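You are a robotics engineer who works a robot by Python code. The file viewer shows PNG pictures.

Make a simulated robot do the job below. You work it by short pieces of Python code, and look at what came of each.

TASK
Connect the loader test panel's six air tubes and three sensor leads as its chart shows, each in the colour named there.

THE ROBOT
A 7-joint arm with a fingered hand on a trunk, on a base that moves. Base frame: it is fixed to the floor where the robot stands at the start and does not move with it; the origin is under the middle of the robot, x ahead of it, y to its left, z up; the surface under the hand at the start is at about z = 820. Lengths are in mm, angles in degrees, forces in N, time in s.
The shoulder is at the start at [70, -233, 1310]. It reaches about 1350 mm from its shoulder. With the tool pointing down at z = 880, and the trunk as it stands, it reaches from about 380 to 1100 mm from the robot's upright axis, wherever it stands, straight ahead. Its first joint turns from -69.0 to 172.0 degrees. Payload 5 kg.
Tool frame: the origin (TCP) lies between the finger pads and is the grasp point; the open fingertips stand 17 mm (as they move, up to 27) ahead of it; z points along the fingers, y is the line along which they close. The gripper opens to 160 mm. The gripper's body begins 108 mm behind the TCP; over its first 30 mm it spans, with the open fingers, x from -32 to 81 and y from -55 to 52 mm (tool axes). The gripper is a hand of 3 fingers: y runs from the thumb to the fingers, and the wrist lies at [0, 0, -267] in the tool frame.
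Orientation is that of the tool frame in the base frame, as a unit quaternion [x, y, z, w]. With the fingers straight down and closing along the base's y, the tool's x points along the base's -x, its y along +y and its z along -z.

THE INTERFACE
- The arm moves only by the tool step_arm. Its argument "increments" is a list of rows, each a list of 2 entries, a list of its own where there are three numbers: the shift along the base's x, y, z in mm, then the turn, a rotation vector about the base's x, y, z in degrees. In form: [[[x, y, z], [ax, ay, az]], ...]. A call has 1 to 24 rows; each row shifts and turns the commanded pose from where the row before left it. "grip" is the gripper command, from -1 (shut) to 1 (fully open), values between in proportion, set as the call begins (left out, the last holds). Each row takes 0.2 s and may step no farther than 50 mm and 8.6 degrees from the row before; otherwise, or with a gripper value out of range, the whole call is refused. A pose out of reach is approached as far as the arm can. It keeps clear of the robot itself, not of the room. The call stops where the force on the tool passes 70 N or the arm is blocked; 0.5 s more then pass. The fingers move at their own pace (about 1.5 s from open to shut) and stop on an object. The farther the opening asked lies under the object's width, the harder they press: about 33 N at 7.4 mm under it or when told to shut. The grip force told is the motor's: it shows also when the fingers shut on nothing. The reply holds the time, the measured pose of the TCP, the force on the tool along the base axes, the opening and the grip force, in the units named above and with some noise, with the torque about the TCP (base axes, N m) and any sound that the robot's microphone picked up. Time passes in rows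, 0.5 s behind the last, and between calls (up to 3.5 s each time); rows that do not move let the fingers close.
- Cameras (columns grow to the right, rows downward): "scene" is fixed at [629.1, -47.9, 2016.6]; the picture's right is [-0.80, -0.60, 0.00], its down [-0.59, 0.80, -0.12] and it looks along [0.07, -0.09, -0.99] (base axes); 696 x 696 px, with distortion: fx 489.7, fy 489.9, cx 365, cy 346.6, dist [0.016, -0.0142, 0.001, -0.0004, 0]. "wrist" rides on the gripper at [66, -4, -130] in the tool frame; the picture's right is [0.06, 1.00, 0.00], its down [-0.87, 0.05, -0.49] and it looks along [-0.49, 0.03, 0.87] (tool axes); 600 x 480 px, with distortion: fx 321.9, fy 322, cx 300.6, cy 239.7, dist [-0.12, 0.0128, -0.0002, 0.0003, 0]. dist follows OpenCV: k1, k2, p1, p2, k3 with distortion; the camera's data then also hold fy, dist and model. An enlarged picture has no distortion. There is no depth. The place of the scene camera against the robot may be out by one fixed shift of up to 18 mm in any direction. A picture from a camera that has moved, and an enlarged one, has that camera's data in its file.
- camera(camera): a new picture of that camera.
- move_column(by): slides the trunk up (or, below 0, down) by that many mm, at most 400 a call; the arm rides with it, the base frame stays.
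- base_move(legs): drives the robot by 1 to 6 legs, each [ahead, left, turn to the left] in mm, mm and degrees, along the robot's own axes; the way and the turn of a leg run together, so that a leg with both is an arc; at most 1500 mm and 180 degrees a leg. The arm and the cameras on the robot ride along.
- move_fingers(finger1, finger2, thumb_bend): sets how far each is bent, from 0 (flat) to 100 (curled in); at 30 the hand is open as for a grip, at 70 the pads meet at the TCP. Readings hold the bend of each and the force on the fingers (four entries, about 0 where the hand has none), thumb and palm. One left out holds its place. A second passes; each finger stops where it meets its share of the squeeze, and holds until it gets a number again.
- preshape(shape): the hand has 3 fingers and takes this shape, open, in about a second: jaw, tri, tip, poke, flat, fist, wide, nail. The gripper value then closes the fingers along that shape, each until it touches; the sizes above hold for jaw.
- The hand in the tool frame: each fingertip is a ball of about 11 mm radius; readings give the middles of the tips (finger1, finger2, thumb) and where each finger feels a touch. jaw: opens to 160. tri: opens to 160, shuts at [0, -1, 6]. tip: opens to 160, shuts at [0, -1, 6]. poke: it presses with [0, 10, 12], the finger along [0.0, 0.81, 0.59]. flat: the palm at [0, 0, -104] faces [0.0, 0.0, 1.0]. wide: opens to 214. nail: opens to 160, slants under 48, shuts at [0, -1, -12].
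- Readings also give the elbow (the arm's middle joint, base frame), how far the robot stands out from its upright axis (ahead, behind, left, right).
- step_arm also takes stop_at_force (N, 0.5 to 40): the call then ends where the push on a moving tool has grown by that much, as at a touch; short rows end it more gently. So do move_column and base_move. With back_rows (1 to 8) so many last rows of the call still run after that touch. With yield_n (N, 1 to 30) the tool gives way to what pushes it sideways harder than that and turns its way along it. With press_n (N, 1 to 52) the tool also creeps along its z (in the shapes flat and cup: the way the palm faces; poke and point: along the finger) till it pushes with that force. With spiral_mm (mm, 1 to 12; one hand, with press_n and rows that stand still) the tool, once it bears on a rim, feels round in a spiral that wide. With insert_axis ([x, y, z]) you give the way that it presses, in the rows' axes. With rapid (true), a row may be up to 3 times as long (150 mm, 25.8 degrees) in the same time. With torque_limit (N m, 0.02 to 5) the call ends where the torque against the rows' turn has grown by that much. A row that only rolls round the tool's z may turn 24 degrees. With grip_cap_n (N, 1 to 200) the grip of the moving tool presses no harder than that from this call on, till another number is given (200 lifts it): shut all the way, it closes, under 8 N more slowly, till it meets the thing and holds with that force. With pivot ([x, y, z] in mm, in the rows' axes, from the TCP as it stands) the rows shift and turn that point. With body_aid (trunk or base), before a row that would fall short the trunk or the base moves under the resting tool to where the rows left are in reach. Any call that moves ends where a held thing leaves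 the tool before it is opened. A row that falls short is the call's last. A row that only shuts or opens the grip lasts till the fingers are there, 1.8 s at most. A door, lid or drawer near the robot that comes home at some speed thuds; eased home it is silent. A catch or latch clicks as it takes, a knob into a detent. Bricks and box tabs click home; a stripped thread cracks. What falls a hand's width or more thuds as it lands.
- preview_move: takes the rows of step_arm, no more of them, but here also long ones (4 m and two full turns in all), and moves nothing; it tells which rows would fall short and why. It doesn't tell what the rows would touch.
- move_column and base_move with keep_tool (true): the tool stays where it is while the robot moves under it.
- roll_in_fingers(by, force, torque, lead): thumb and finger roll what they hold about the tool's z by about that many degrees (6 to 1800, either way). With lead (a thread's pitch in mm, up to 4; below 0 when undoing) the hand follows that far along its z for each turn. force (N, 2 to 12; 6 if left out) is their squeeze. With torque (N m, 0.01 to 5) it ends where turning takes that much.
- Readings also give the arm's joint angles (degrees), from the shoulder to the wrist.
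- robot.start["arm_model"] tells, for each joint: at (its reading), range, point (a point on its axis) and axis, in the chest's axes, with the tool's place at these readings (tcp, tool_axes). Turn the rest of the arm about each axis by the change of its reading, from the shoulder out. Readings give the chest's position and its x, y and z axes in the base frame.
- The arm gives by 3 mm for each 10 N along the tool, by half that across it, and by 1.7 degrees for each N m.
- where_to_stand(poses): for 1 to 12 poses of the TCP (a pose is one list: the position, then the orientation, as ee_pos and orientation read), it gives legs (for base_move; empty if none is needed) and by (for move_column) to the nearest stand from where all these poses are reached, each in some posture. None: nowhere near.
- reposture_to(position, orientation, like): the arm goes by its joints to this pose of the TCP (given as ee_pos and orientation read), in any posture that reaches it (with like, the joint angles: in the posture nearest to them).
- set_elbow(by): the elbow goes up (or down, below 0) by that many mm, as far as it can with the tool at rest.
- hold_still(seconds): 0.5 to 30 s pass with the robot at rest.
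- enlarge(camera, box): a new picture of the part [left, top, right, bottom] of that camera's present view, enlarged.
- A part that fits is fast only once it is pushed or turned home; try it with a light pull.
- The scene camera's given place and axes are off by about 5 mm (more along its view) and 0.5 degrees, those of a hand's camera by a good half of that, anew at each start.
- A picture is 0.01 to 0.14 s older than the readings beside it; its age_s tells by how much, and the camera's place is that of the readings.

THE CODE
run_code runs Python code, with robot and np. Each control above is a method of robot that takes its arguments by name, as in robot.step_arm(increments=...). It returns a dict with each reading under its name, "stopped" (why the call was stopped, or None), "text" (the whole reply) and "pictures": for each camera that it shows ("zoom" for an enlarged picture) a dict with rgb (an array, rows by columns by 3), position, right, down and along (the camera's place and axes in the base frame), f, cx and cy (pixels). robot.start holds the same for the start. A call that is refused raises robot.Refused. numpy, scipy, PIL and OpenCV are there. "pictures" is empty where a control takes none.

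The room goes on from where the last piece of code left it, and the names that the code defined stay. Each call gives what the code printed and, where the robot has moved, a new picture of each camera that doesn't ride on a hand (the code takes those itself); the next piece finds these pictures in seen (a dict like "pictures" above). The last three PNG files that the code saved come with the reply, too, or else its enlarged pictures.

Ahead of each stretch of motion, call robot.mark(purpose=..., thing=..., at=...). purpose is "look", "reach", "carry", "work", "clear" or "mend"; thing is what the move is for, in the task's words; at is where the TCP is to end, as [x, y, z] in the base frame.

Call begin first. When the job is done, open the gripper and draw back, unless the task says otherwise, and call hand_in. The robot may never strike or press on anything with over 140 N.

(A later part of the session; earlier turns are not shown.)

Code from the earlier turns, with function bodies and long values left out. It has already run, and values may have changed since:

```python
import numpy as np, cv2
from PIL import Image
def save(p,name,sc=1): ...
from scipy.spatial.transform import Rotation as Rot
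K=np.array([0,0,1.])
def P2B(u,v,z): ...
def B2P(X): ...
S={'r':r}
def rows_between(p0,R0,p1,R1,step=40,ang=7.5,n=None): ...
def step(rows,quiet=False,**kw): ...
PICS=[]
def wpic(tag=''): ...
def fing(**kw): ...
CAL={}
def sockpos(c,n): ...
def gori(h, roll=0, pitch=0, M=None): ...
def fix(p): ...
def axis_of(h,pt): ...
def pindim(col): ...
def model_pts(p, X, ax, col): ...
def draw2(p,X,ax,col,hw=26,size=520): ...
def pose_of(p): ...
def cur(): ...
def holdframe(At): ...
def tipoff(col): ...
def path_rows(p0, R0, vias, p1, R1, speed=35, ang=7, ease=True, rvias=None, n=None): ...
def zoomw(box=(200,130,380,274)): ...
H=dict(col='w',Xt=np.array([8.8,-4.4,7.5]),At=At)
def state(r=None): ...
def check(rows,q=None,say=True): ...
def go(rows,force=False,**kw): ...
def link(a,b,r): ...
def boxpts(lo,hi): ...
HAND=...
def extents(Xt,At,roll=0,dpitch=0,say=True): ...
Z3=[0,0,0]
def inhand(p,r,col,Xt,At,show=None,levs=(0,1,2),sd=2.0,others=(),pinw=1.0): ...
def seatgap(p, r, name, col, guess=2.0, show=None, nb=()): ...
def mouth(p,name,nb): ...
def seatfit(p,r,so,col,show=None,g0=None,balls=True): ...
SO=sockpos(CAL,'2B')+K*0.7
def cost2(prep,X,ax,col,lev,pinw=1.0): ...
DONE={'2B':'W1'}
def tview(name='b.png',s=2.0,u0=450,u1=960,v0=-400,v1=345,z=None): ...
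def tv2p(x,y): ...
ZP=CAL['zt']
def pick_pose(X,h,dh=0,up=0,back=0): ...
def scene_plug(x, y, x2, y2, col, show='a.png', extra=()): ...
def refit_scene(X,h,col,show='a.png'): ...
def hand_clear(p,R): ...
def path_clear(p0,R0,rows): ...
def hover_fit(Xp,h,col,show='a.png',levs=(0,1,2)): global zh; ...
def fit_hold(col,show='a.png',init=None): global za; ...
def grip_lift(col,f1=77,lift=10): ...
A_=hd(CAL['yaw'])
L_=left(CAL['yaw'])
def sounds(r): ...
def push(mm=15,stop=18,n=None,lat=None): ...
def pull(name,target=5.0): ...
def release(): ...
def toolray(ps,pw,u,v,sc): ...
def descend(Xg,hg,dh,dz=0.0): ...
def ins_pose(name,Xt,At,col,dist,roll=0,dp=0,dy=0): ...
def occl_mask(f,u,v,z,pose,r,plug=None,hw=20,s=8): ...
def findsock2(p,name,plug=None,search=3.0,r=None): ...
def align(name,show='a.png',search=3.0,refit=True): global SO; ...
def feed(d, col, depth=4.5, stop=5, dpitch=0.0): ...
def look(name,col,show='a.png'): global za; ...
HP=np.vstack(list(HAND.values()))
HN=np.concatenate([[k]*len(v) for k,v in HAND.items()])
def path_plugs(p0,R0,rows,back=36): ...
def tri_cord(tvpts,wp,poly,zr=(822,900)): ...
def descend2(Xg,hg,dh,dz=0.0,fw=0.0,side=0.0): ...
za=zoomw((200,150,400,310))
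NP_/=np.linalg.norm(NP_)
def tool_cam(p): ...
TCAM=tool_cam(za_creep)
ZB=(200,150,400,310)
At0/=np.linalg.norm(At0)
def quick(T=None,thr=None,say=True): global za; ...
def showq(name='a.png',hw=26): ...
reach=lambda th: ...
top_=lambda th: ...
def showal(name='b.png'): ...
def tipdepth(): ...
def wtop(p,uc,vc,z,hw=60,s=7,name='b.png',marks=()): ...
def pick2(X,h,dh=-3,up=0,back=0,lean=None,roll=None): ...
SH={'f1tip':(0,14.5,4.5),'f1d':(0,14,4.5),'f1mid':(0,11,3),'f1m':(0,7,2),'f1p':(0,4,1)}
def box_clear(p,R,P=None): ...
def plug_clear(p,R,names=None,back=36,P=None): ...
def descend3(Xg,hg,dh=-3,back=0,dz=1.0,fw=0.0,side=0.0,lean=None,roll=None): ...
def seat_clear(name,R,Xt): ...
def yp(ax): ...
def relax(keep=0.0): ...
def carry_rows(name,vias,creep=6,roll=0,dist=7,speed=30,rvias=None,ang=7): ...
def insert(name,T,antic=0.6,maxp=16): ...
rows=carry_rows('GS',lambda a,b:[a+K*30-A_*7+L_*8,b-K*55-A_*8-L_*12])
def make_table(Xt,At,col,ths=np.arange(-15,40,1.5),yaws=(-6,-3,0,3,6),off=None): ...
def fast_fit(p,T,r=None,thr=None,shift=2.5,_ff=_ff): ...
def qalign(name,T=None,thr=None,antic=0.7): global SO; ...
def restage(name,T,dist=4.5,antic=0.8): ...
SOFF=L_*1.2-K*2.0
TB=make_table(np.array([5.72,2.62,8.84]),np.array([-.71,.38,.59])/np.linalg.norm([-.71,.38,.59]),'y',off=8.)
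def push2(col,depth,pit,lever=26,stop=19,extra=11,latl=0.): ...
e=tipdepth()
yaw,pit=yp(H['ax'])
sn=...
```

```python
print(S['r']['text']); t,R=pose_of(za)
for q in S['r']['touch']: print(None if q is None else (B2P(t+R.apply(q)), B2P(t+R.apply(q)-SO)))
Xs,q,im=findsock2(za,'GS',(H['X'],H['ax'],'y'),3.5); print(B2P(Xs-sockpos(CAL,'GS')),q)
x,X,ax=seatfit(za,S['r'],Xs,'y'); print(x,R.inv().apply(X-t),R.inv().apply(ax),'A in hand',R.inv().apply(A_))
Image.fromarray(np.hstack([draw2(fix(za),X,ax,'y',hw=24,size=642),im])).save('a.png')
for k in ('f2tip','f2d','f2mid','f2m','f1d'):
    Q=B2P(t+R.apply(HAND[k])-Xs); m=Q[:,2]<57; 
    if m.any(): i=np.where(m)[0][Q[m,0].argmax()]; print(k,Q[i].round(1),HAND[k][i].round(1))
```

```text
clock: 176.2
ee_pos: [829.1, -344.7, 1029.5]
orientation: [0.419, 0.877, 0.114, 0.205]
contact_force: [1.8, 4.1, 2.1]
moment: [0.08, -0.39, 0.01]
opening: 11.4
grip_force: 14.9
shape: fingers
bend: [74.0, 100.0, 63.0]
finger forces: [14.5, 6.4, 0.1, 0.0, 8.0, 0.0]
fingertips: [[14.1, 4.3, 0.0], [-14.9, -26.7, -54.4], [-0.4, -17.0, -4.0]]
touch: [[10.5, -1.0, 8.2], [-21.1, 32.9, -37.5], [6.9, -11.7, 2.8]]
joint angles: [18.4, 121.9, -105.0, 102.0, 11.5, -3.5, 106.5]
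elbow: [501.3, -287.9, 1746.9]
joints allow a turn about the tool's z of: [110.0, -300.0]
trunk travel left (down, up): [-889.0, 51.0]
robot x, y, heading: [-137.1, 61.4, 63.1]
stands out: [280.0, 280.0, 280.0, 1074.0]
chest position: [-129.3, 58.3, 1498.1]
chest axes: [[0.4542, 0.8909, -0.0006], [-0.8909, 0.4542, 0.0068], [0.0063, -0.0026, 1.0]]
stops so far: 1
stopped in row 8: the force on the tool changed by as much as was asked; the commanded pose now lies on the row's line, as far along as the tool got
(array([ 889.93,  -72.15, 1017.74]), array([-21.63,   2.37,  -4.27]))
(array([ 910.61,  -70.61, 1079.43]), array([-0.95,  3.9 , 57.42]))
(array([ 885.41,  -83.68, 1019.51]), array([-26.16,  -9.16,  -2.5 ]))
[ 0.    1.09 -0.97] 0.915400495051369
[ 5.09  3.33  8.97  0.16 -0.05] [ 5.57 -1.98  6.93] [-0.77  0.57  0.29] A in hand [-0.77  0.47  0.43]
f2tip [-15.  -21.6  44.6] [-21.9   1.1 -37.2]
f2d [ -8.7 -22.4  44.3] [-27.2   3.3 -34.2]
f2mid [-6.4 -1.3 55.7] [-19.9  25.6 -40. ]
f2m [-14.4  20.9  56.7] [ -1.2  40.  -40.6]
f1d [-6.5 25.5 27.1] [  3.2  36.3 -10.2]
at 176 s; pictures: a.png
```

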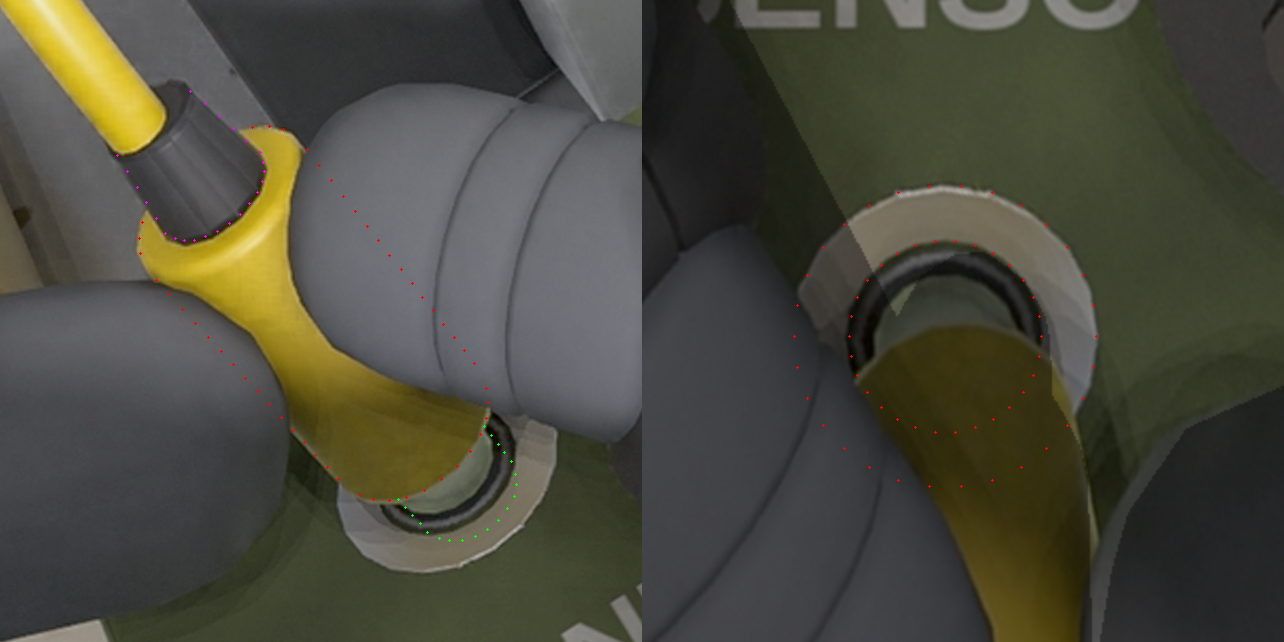

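```python
F2=np.array([k.startswith('f2') for k in HN]); 
def inflate(P):
    P=P.copy(); P[F2]+=np.array([-1.2,1.5,3.2]); return P
HP=inflate(np.vstack(list(HAND.values()))); HPO=inflate(np.vstack([v+np.array(SH.get(k,(0,0,0))) for k,v in HAND.items()]))
print('model now',box_clear(t,R,HP))
Xt=R.inv().apply(X-t)
for dpp in (6,8,10,12): print(dpp,seat_clear('GS',Rot.from_rotvec(-L_*np.radians(dpp))*R,Xt))
piv=X-ax*7
lift=K*5.0-L_*2.0+A_*.3; wl=[.4,.3,.15,.1,.05]; wr=[.1,.2,.25,.25,.2]
r=step([[(lift*a).tolist(),(-L_*10*b).tolist()] for a,b in zip(wl,wr)],pivot=(piv-t).tolist()); print(r['finger forces'],r['fingertips'])
r=fing(thumb_bend=66)
F=np.array(r.get('mean force',r['contact_force'])); print('mean F',B2P(F))
zb=zoomw(ZB); sn=None
if min(r['finger forces'][0],r['finger forces'][4])>8:
    sn=push(mm=16,stop=19,lat=L_*np.clip(F@L_,-5,5)*1.0+K*np.clip(F[2],-3,3)*.3)
    if sn: F=pull('GS',target=9)
    else: relax()
print('snap',sn); za=zoomw(ZB); Image.fromarray(np.hstack([(255*(np.asarray(z['rgb'])/255.)**.7).astype(np.uint8) for z in (zb,za)])).save('a.png'); state()
```

```text
model now (1.0, 'f2m')
6 5.1
8 6.1
10 7.1
12 8.1
t 177.6 P [ 890.92  -82.09 1030.9 ] F(uvz) [ -6.89   2.23 -13.5 ] M [-0.03, 0.35, 0.1] open 10.4 gf 31.5 J [19.9, 121.7, -107.9, 106.3, 15.9, -15.9, 102.0] stop: None
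[36.3, 0.0, 0.1, 0.1, 26.3, 0.0] [[15.2, 9.3, 2.5], [-14.9, -25.5, -52.4], [-0.1, -10.3, -2.7]]
t 178.7 bend [71.0, 100.0, 67.0] tips [[14.9, 10.6, 2.8], [-14.9, -25.5, -52.4], [-0.5, -13.5, -1.1]] ff [2.5, 0.0, 0.0, 0.0, 0.0, 0.0] gf 1.3 F(uvz) [0.2  2.68 0.2 ] stop None
mean F [-2.15  2.74 -2.83]
snap None
J [20.0, 122.0, -108.0, 106.2, 16.3, -16.4, 102.2] elbow [ 563. -134. 1746.] cl 132 P [ 894.58  -84.4  1035.9 ] base [-137.3, 61.5, 63.1] ff [2.5, 0.0, 0.0, 0.0, 0.0, 0.0] stop None []
at 179 s; pictures: scene, a.png
```

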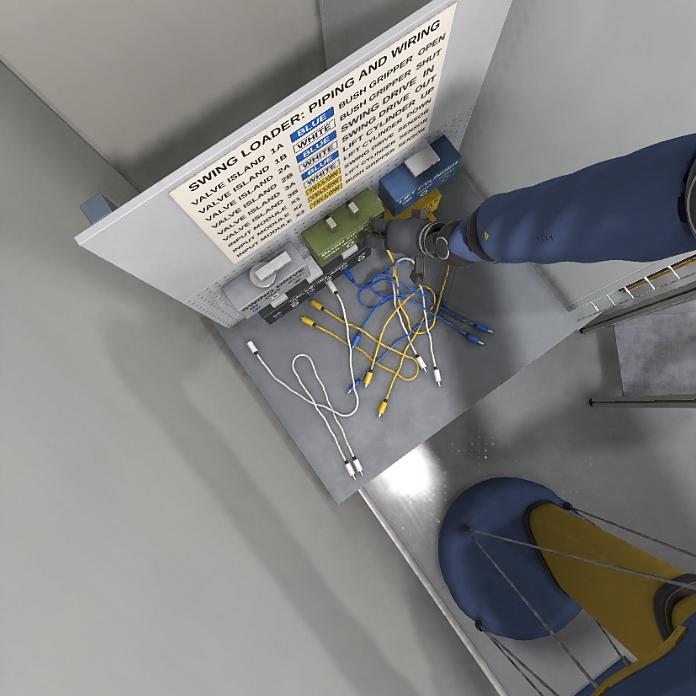

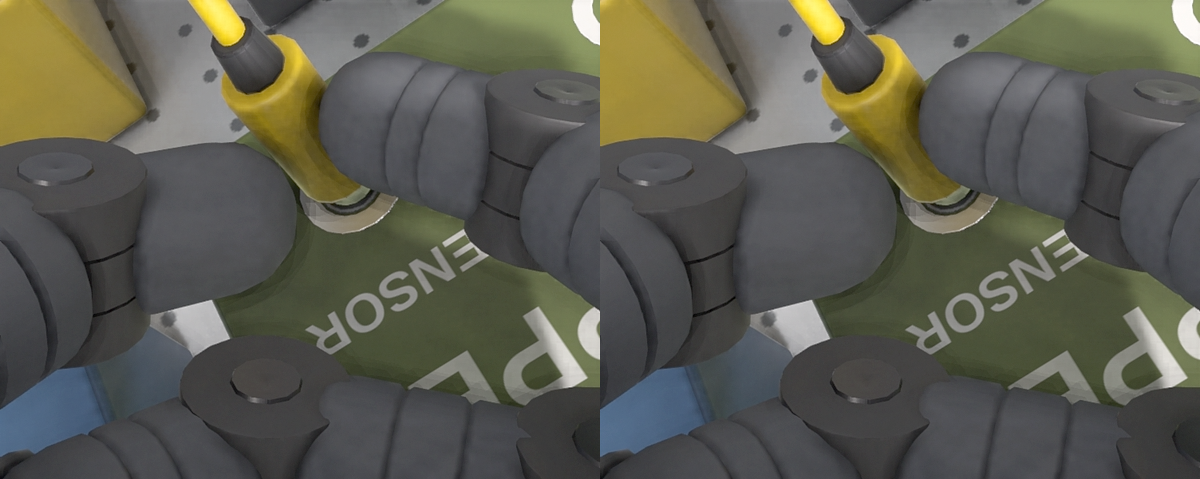

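```python
za=zoomw((200,130,400,290)); t,R=pose_of(za)
Xs,q,im=findsock2(za,'GS',(t+R.apply([10,-2,12]),axis_of(CAL['yaw'],9),'y'),3.5); print(B2P(Xs-sockpos(CAL,'GS')),q)
x,X,ax=seatfit(za,S['r'],Xs,'y'); print(x,R.inv().apply(X-t),R.inv().apply(ax),'A in hand',R.inv().apply(A_))
Image.fromarray(np.hstack([draw2(fix(za),X,ax,'y',hw=24,size=642),im])).save('a.png')
print(S['r']['touch'],B2P(t))
```

```text
[ 0.    0.03 -1.7 ] 0.4531527108652894
[ 5.61  2.26  8.37  0.3  -0.12] [11.1  -0.81 12.89] [-0.74  0.5   0.45] A in hand [-0.71  0.41  0.57]
[[10.2, 7.0, 13.8], None, None] [ 893.15  -84.28 1034.3 ]
at 181 s; pictures: a.png
```

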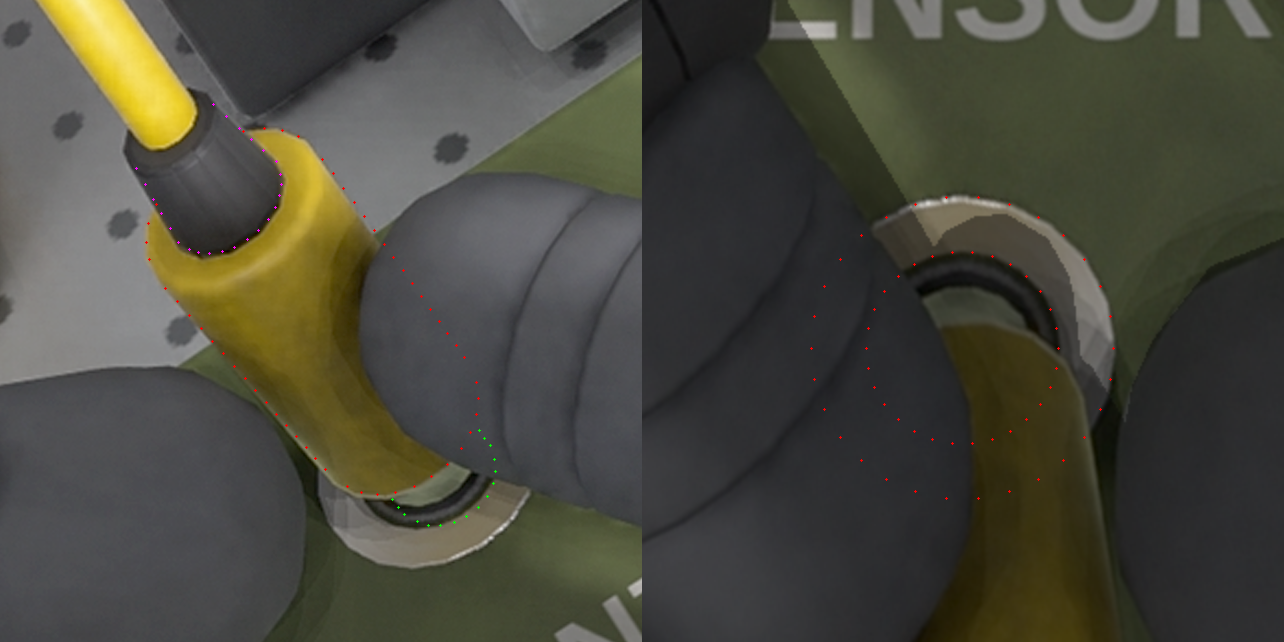

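```python
XtN=np.array([5.4,1.3,5.0])
for lean in (3,5,7,9):
    AtN=Rot.from_rotvec(NP_*np.radians(lean)).apply(At0); Rl=gori(CAL['yaw'],0,0,holdframe(AtN)); print(lean,AtN,seat_clear('GS',Rl,XtN))
    if seat_clear('GS',Rl,XtN)>=5: break
yaw,pit=yp(ax); R1=gori(CAL['yaw']+yaw,0,pit,holdframe(AtN)); p1=X-R1.apply(XtN)
print('move',B2P(p1-t),np.degrees((R1*R.inv()).magnitude()),box_clear(p1,R1))
robot.mark(purpose='mend',thing='yellow plug half in GRIPPER SENSOR, gripped anew',at=p1.tolist())
r=fing(finger1=65,thumb_bend=61)
t,R=cur(); rows=rows_between(t,R,p1,R1,n=3); r=go(rows); print(r['finger forces'],r['fingertips'])
za=zoomw(ZB); t,R=pose_of(za)
Xs,q,im=findsock2(za,'GS',(X,ax,'y'),3.5); print(B2P(Xs-sockpos(CAL,'GS')),q)
x,X,ax=seatfit(za,S['r'],Xs,'y'); print(x,R.inv().apply(X-t),R.inv().apply(ax),'A in hand',R.inv().apply(A_))
Image.fromarray(np.hstack([draw2(fix(za),X,ax,'y',hw=24,size=642),im])).save('a.png')
for nme,q in zip(['f1','f2','th'],S['r']['fingertips']):
    d=t+R.apply(q)-X; e2=np.cross(ax,L_); print(nme,np.round([d@ax,d@L_,d@e2],1))
```

```text
3 [-0.7   0.39  0.6 ] 6.3
move [-1.29  2.81 -9.52] 11.009036810936873 (9.9, 'f1tip')
t 182.0 bend [65.0, 100.0, 62.0] tips [[14.6, 20.9, 6.6], [-14.9, -25.5, -52.4], [-0.1, -20.6, -3.1]] ff [0.0, 0.1, 0.0, 0.1, 0.0, 0.0] gf 0.1 F(uvz) [ 0.48  0.15 -0.3 ] stop None
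sim: rows 3 margin 25 clear 133 ok True end [  23.  118. -114.  108.   28.  -30.   92.] elbow [ 580. -148. 1709.]
t 183.1 P [ 889.82  -81.6  1024.6 ] F(uvz) [-0.57 -0.18 -0.2 ] M [-0.01, -0.06, -0.02] open 30.1 gf 0.0 J [22.5, 118.4, -114.3, 108.2, 28.2, -29.8, 92.2] stop: None
[0.1, 0.1, 0.0, 0.0, 0.1, 0.0] [[14.6, 20.9, 6.6], [-14.9, -25.5, -52.4], [-0.1, -20.6, -3.1]]
[-0.    0.38 -3.59] 0.8117549454367495
[ 7.14  0.88  8.59  0.07 -0.03] [5.02 2.26 4.93] [-0.71  0.37  0.59] A in hand [-0.65  0.29  0.7 ]
f1 [ 1.  20.8  3.1]
f2 [-30.  -43.8  40.9]
th [ -9.6 -22.9  -1.9]
at 183 s; pictures: scene, a.png
```

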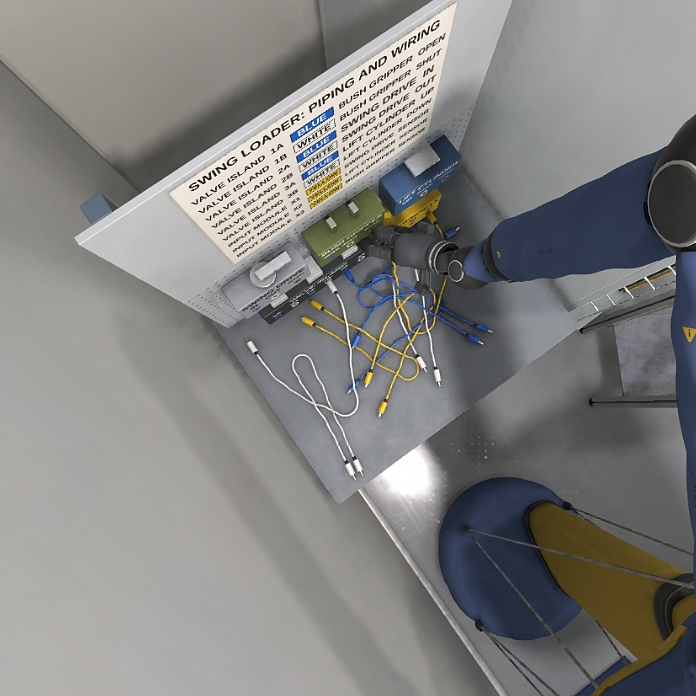

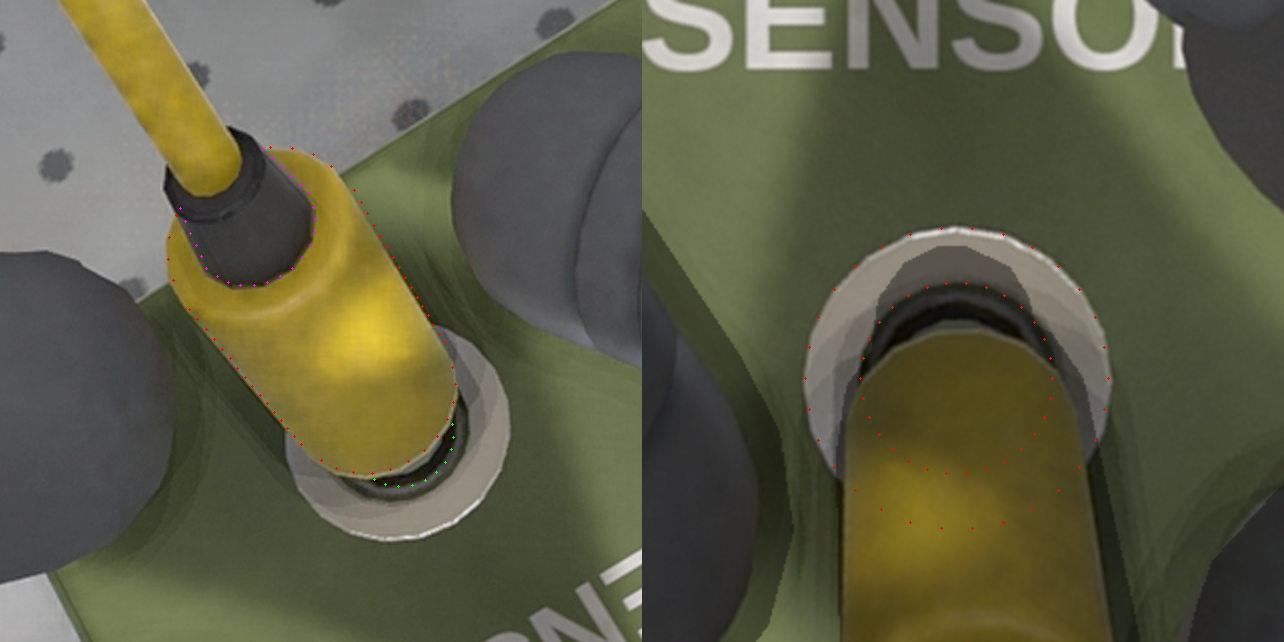

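```python
r=fing(finger1=77,thumb_bend=66); print(r.get('touch')); F=np.array(r.get('mean force',r['contact_force'])); print('mean F',B2P(F))
sn=None; zb=zoomw(ZB); t,R=pose_of(zb)
if min(r['finger forces'][0],r['finger forces'][4])>8:
    robot.mark(purpose='work',thing='yellow plug into GRIPPER SENSOR',at=(t+A_*7+K*3).tolist())
    lat=L_*np.clip(F@L_,-5,5)*.8
    rows=[[(A_*1.2+lat/3).tolist(),(L_*7.5/3).tolist()]]*3+[[(A_*2.1).tolist(),Z3]]*7
    r=step(rows,stop_at_force=19,pivot=(Xs+A_*1-t).tolist()); mv=cur()[0]-t
    print('moved',np.round([mv@A_,mv@L_,mv[2]],1),sounds(r),r['finger forces'],r['fingertips']); sn=any('snap' in s for s in sounds(r))
    if sn: F=pull('GS',target=9)
    else: relax()
print('snap',sn); za=zoomw(ZB); Image.fromarray(np.hstack([(255*(np.asarray(z['rgb'])/255.)**.7).astype(np.uint8) for z in (zb,za)])).save('a.png'); state()
```

```text
t 184.1 bend [70.0, 100.0, 66.0] tips [[14.9, 12.4, 5.1], [-14.9, -25.5, -52.4], [0.1, -13.4, -4.0]] ff [14.0, 0.0, 0.1, 0.0, 13.6, 0.0] gf 13.9 F(uvz) [0.82 0.05 0.1 ] stop None
[[11.1, 6.3, 3.6], None, [5.4, -6.6, -1.3]]
mean F [0.81 0.41 0.1 ]
t 186.7 P [ 898.63  -80.61 1026.5 ] F(uvz) [-5.24  0.34 -0.7 ] M [0.01, -0.01, 0.04] open 15.0 gf 19.7 J [21.1, 120.2, -110.7, 105.4, 21.2, -18.6, 97.9] stop: stopped in row 10: the force on the tool changed by as much as was asked; the commanded pose now lies on the row's line, as far along as the tool got
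moved [ 8.6 -0.5  3. ] ['heard: snap'] [19.9, 0.1, 0.0, 0.1, 19.4, 0.1] [[14.7, 11.8, 3.9], [-14.9, -25.5, -52.4], [0.4, -11.3, -3.1]]
pull 6.3 mm -> 7.4 N [] ff [17.6, 0.0, 0.1, 0.0, 16.2, 0.0] None
snap True
J [21.2, 120.5, -110.8, 106.1, 21.4, -19.3, 97.6] elbow [ 569. -138. 1730.] cl 127 P [ 895.05  -80.9  1026.6 ] base [-137.3, 61.5, 63.1] ff [17.6, 0.0, 0.1, 0.0, 16.2, 0.0] stop None []
at 188 s; pictures: scene, c.png, a.png
```

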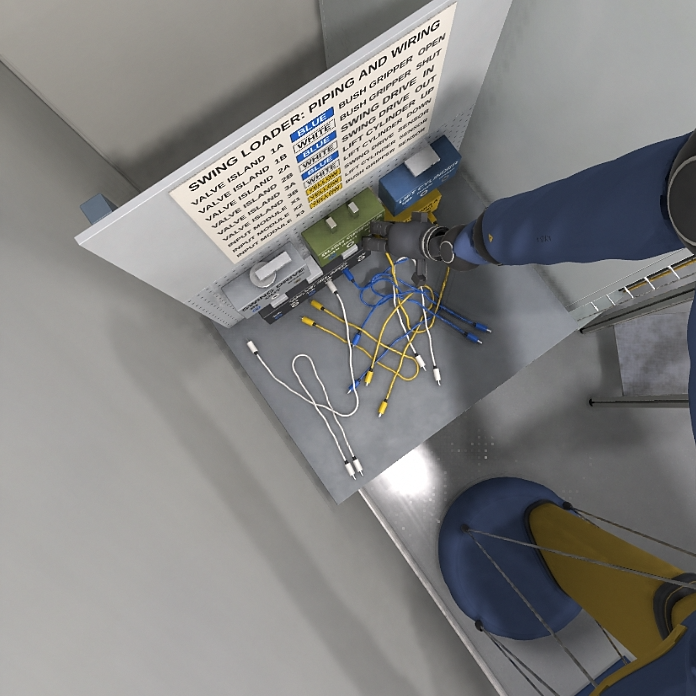

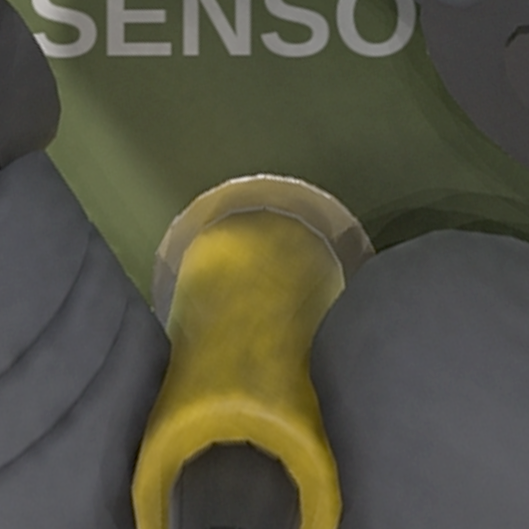

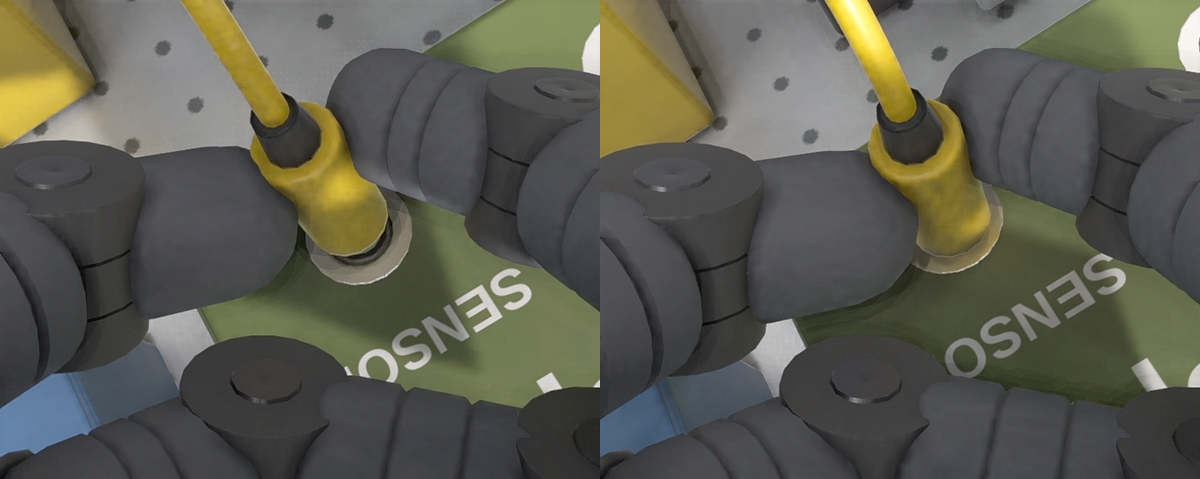

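```python
robot.mark(purpose='clear',thing='yellow plug in GRIPPER SENSOR',at=(cur()[0]-A_*20+K*30).tolist())
r=fing(finger1=65,thumb_bend=61); DONE['GS']='Y3'
tview('b.png'); save(wpic('gs'),'a.png',1.6)
```

```text
t 189.2 bend [65.0, 100.0, 62.0] tips [[14.9, 20.7, 5.9], [-14.9, -25.5, -52.4], [-0.2, -20.8, -3.0]] ff [0.0, 0.0, 0.0, 0.0, 0.1, 0.1] gf 0.1 F(uvz) [-0.01 -0.63  0.2 ] stop None
at 189 s; pictures: scene, b.png, a.png
```

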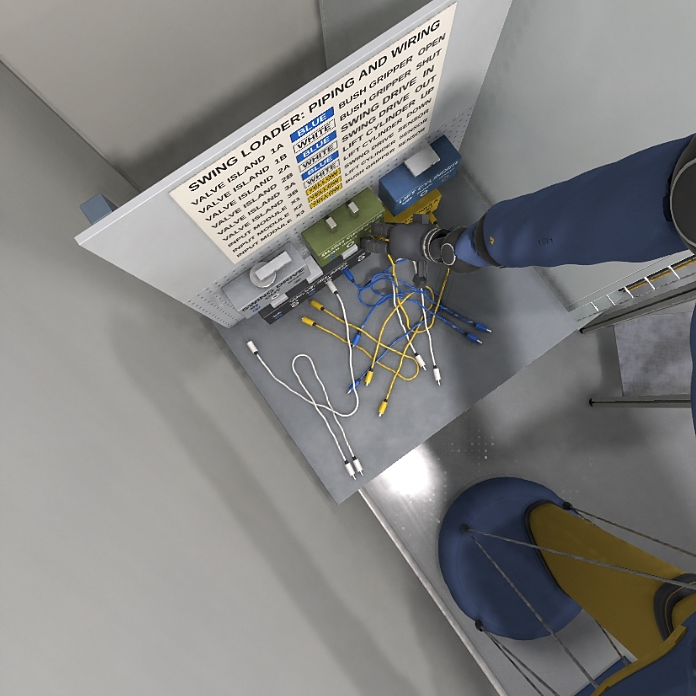

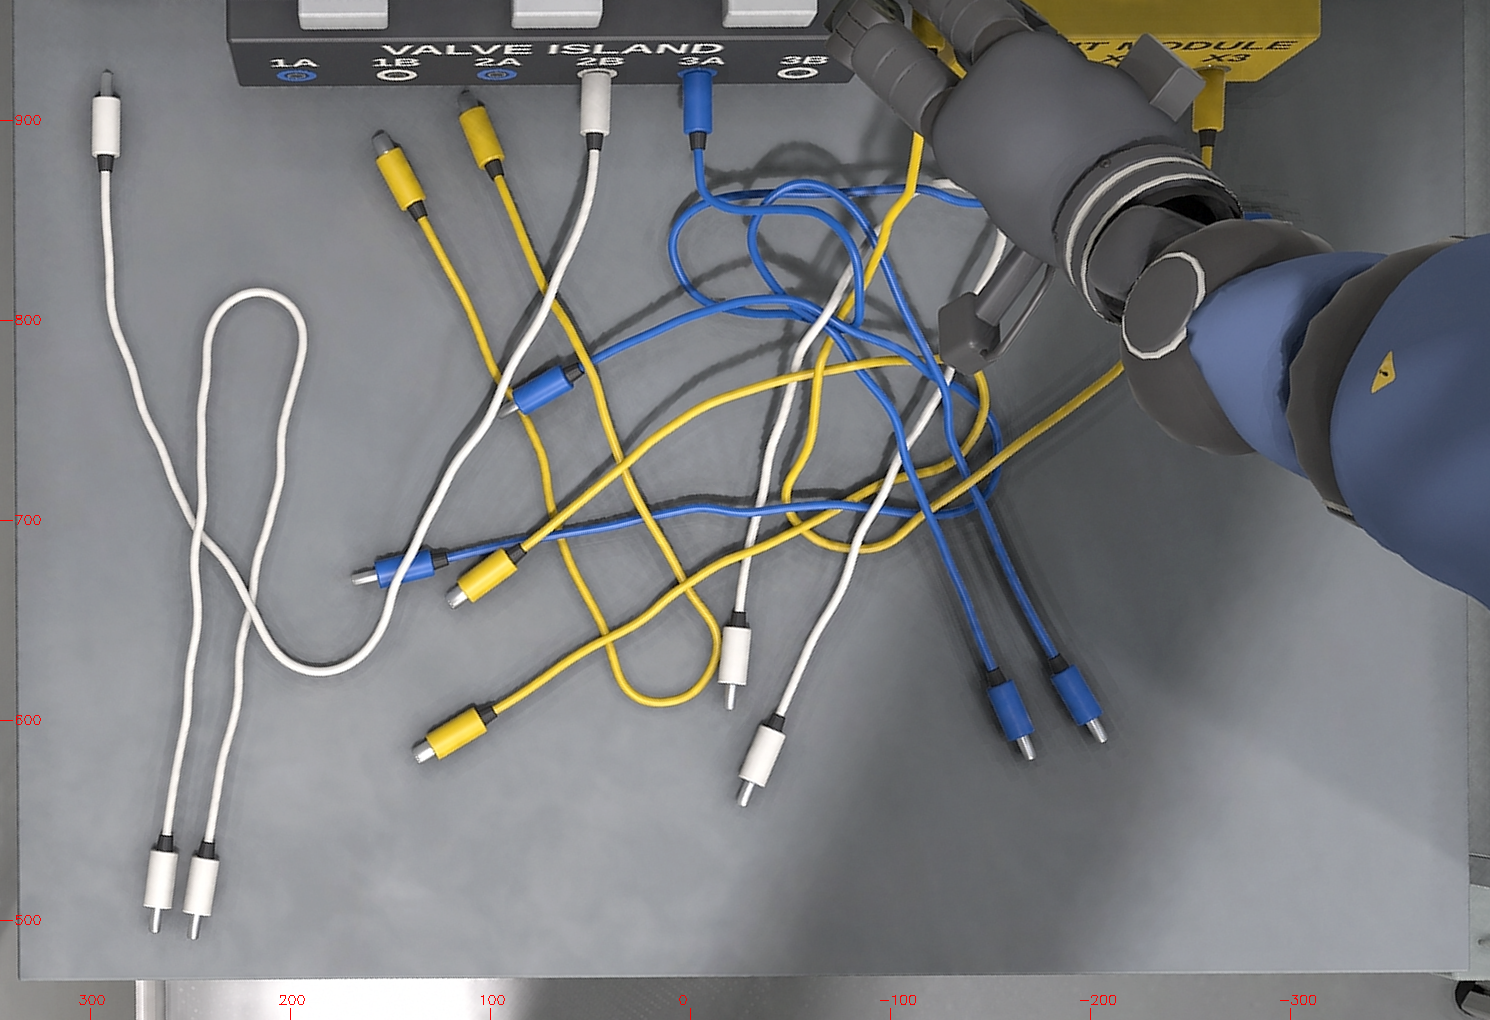

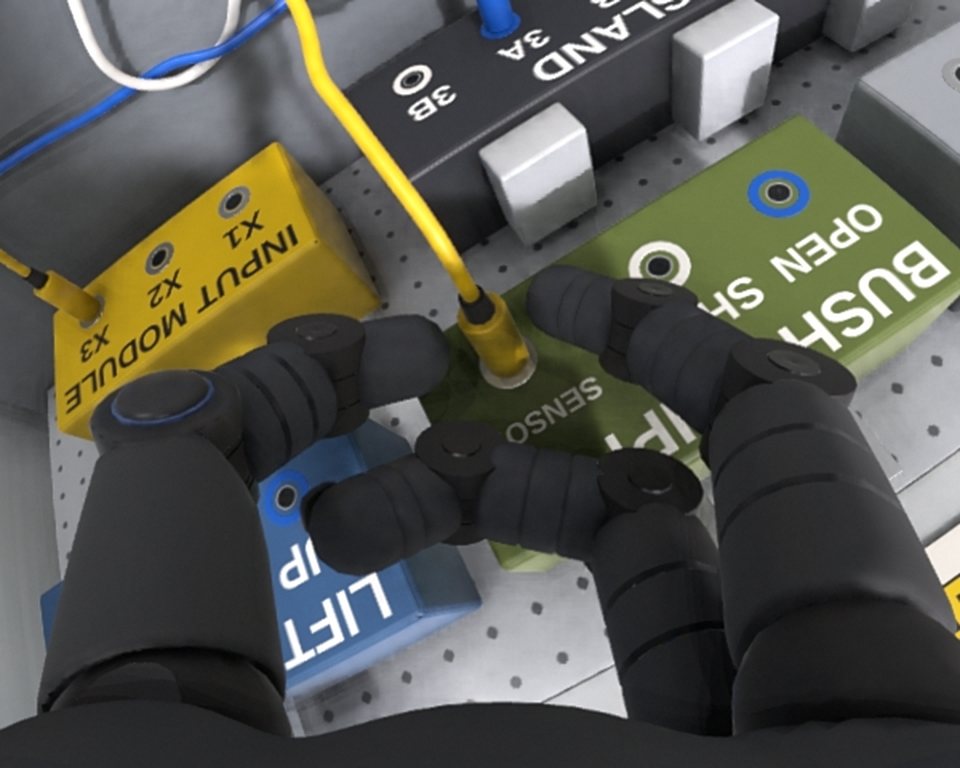

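```python
XtS=np.array([7.,1.5,8.6]); AtS=np.array([-.71,.39,.585]); AtS/=np.linalg.norm(AtS)
ALL=['1A','1B','2A','2B','3A','3B','X1','X2','X3','IN','OUT','SS','OPEN','SHUT','GS','UP','DOWN','LS']
for nme in ['X1','X2','3B','2A','1B','OUT','SHUT','DOWN','LS']:
    for roll in (0,-10,-20):
        R_=gori(CAL['yaw'],roll,0,holdframe(AtS)); p_=sockpos(CAL,nme)-A_*14-R_.apply(XtS)
        print(nme,roll,plug_clear(p_,R_,[a for a in ALL if a!=nme],P=HP),box_clear(p_,R_,HP),hand_clear(p_,R_)['wall'])
zs=robot.enlarge(camera='scene',box=[340,200,480,340])['pictures']['zoom']; save(zs,'a.png',1.6)
pw=[p for p in PICS if p.get('tag')=='gs'][-1]
poly=np.array([(0,168),(60,135),(120,98),(160,72),(200,55),(240,35),(280,3)])/1.6
tri_cord([(980,205),(950,195),(920,188),(890,190)],pw,poly,(820,900));
```

```text
X1 0 {'X2': (-4.1, 'thd'), 'UP': (13.8, 'palm'), 'DOWN': (24.5, 'lug')} (8.4, 'f1d') 148.7
X1 -10 {'X2': (2.0, 'thd'), 'UP': (17.9, 'lug')} (8.2, 'f2m') 165.3
X1 -20 {'X2': (8.2, 'thtip'), 'UP': (20.8, 'lug')} (5.5, 'f2m') 174.4
X2 0 {'X1': (15.4, 'f1d'), 'X3': (-4.1, 'thd'), 'DOWN': (12.1, 'palm')} (8.1, 'f1d') 100.5
X2 -10 {'X1': (9.3, 'f1d'), 'X3': (1.9, 'thd'), 'UP': (10.5, 'palm'), 'DOWN': (18.7, 'lug')} (8.1, 'f2m') 117.1
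X2 -20 {'X1': (3.2, 'f1d'), 'X3': (8.1, 'thtip'), 'UP': (18.8, 'palm'), 'DOWN': (19.9, 'lug')} (5.4, 'f2m') 126.2
3B 0 {'3A': (15.3, 'f1d')} (8.9, 'f2m') 250.9
3B -10 {'3A': (9.2, 'f1d'), 'SHUT': (7.9, 'palm'), 'GS': (17.8, 'lug')} (8.3, 'f2m') 267.5
3B -20 {'3A': (3.2, 'f1d'), 'SHUT': (23.3, 'palm')} (5.5, 'f2m') 276.6
2A 0 {'1B': (15.5, 'f1d'), '2B': (-4.1, 'thd'), 'SS': (16.9, 'palm')} (9.1, 'f2m') 217.0
2A -10 {'1B': (9.3, 'f1d'), '2B': (1.8, 'thd'), 'SS': (9.6, 'palm')} (8.6, 'f2m') 206.3
2A -20 {'1B': (3.3, 'f1d'), '2B': (8.0, 'thtip'), 'SS': (20.7, 'lug')} (5.6, 'f2m') 186.0
1B 0 {'1A': (15.4, 'f1d'), '2A': (-4.1, 'thd'), 'OUT': (24.0, 'palm'), 'SS': (24.7, 'lug')} (9.2, 'f2m') 168.8
1B -10 {'1A': (9.3, 'f1d'), '2A': (2.0, 'thd'), 'OUT': (7.6, 'palm'), 'SS': (18.5, 'lug')} (8.7, 'f2m') 158.1
1B -20 {'1A': (3.2, 'f1d'), '2A': (8.3, 'thtip'), 'IN': (23.7, 'palm'), 'OUT': (24.8, 'palm')} (5.7, 'f2m') 137.7
OUT 0 {'IN': (14.0, 'f1d'), 'SS': (-1.8, 'thd')} (9.8, 'f2m') 144.8
OUT -10 {'IN': (8.1, 'f1d'), 'SS': (5.6, 'thmid')} (9.3, 'f2m') 134.1
OUT -20 {'IN': (1.9, 'f1d'), 'SS': (13.0, 'thd')} (6.3, 'f2m') 113.8
SHUT 0 {'OPEN': (14.0, 'f1d'), 'GS': (-1.9, 'thd')} (9.1, 'f1d') 276.7
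SHUT -10 {'OPEN': (8.1, 'f1d'), 'GS': (5.5, 'thmid')} (8.9, 'f2m') 293.2
SHUT -20 {'OPEN': (1.9, 'f1d'), 'GS': (12.9, 'thd')} (6.1, 'f2m') 302.3
DOWN 0 {'UP': (14.0, 'f1d'), 'LS': (-1.9, 'thd')} (8.1, 'f1d') 86.3
DOWN -10 {'UP': (8.0, 'f1d'), 'LS': (5.5, 'thmid')} (8.1, 'f1d') 102.9
DOWN -20 {'UP': (1.8, 'f1d'), 'LS': (12.9, 'thd')} (6.0, 'f2m') 112.0
LS 0 {'DOWN': (21.3, 'f1d')} (7.8, 'f1d') 30.2
LS -10 {'DOWN': (15.2, 'f1d')} (7.8, 'f1d') 46.8
LS -20 {'DOWN': (9.3, 'f1d')} (6.0, 'f2m') 55.9
(980, 205) [ 851. -137.  858.] 0.5
(950, 195) [ 858. -125.  847.] 0.5
(920, 188) [ 862. -111.  844.] 0.5
(890, 190) [859. -94. 856.] 0.3
at 189 s; pictures: a.png
```

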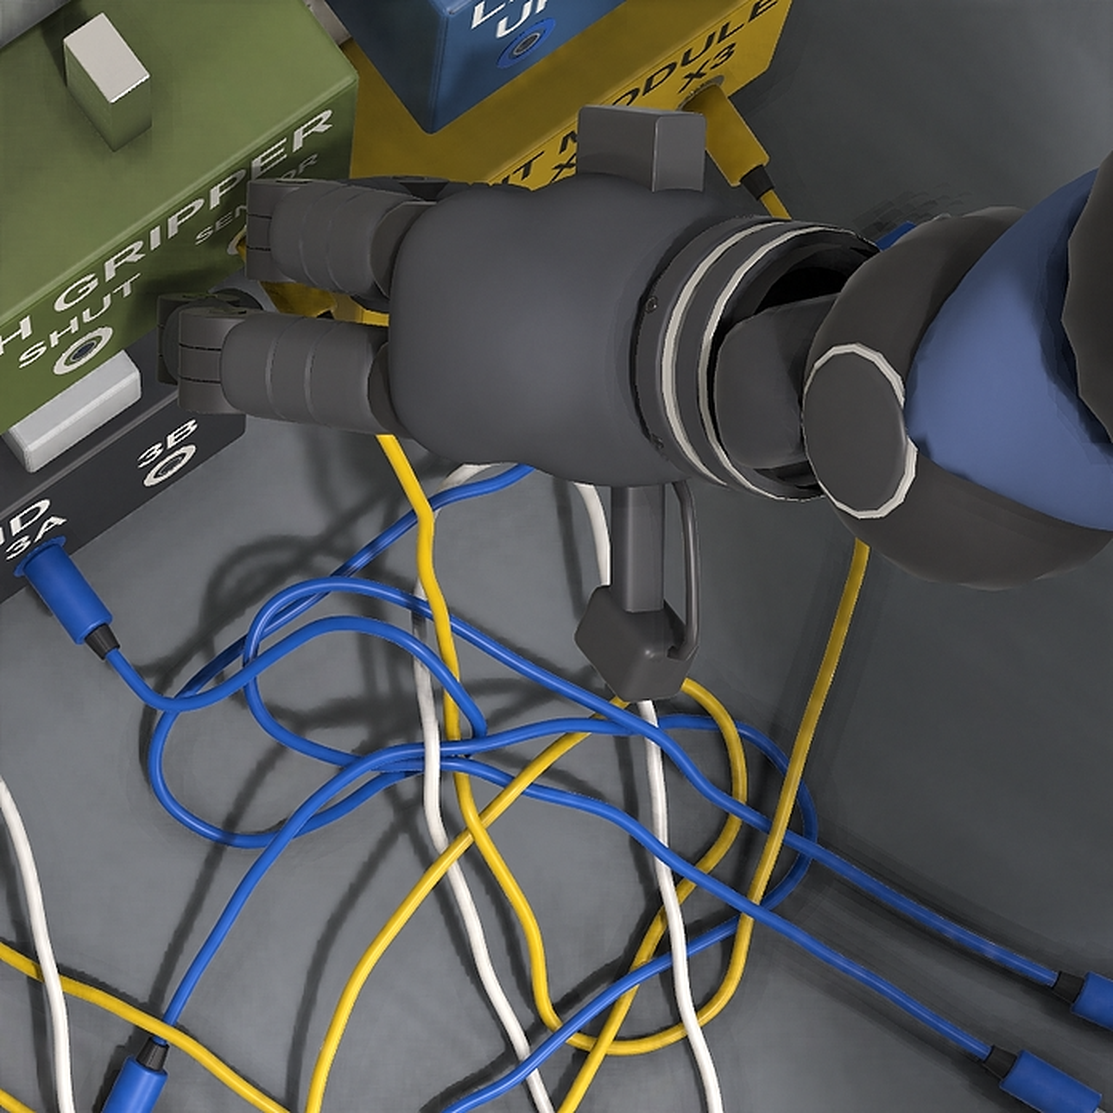

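```python
def dense(P,d=4.):
    P=np.array(P,float); return np.vstack([np.linspace(a,b,max(2,int(np.linalg.norm(b-a)/d))) for a,b in zip(P[:-1],P[1:])])
CORDS={'GS':dense([P2B(*q) for q in [(876,-76,1023),(860,-75,1015),(848,-74,985),(838,-72,945),(828,-70,905),(810,-62,880),(780,-55,860),(740,-50,840)]]),
       'X3':dense([P2B(*q) for q in [(876,-244,873),(850,-240,868),(820,-228,858),(800,-215,848),(770,-195,835)]])}
from scipy.spatial import cKDTree
def cord_clear(p,R,P=None):
    tr=cKDTree(p+R.apply(HPO if P is None else P)); o={}
    for k,C in CORDS.items():
        d,i=tr.query(C); j=d.argmin()
        if d[j]<25: o[k]=(round(float(d[j])),str(HN[i[j]]))
    return o
def path_all(p0,R0,rows,P=None):
    p=np.array(p0); R=R0
    for n,(d,rv) in enumerate(rows):
        p=p+d; R=Rot.from_rotvec(np.radians(rv))*R; hc=hand_clear(p,R)
        print(n,B2P(p).round(),'box',box_clear(p,R,P),'wall',round(hc['wall']),'tab',round(hc['tab']),plug_clear(p,R,P=P),cord_clear(p,R,P))
p0,R0=cur(); Gb=P2B(846,-183,ZP); hb=-60-17.5
ph,Rh=pick2(Gb,hb,0,up=50,back=0,lean=3,roll=-6)
rows=path_rows(p0,R0,[p0+K*24-A_*6,p0+K*36-A_*22-L_*45,ph+K*120-L_*5],ph,Rh,speed=36,rvias=[(.2,R0)]); check(rows); path_all(p0,R0,rows)
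```

```text
sim: rows 11 margin 12 clear 131 ok True end [  28.  106. -106.  100.  -31.  -31.  160.] elbow [ 627. -116. 1600.]
0 [ 888.  -80. 1046.] box (11.7, 'f1d') wall 218 tab 207 {'GS': (9.1, 'thtip')} {'GS': (15, 'thtip')}
1 [ 877. -104. 1060.] box (23.1, 'f1d') wall 194 tab 221 {'GS': (20.2, 'f1tip')} {}
2 [ 868. -132. 1062.] box (28.3, 'f1d') wall 178 tab 223 {} {}
3 [ 857. -158. 1051.] box (37.0, 'f1d') wall 165 tab 212 {} {}
4 [ 846. -181. 1031.] box (41.4, 'f1d') wall 151 tab 192 {} {}
5 [ 842. -191. 1008.] box (42.2, 'f1d') wall 149 tab 171 {} {}
6 [ 842. -191.  986.] box (38.5, 'f1d') wall 158 tab 149 {} {}
7 [ 842. -190.  961.] box (37.8, 'f1d') wall 168 tab 123 {} {}
8 [ 842. -189.  932.] box (38.2, 'f1d') wall 177 tab 95 {} {}
9 [ 842. -187.  901.] box (29.7, 'f1d') wall 184 tab 64 {} {}
10 [ 842. -186.  888.] box (28.9, 'f1d') wall 188 tab 51 {} {}
at 189 s; pictures: none, as the robot has not moved
```

```python
robot.mark(purpose='mend',thing='blue tube from 3A, its plug pushed under the X3 cord',at=ph.tolist())
r=go(rows); state()
pw=wpic('b3'); save(pw,'a.png',2); tview('b.png');
```

```text
sim: rows 11 margin 12 clear 131 ok True end [  28.  106. -106.  100.  -31.  -31.  160.] elbow [ 627. -116. 1600.]
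t 191.7 P [ 843.8  -184.71  890.1 ] F(uvz) [-0.01  1.36 -0.5 ] M [0.0, -0.03, -0.03] open 30.4 gf 0.0 J [28.3, 106.5, -106.8, 100.3, -30.8, -30.8, 160.2] stop: None
J [28.3, 106.5, -106.8, 100.3, -30.8, -30.8, 160.2] elbow [ 620. -109. 1604.] cl 130 P [ 843.8  -184.71  890.1 ] base [-137.3, 61.5, 63.1] ff [0.0, 0.0, 0.1, 0.2, 0.0, 0.1] stop None []
at 192 s; pictures: scene, a.png, b.png
```

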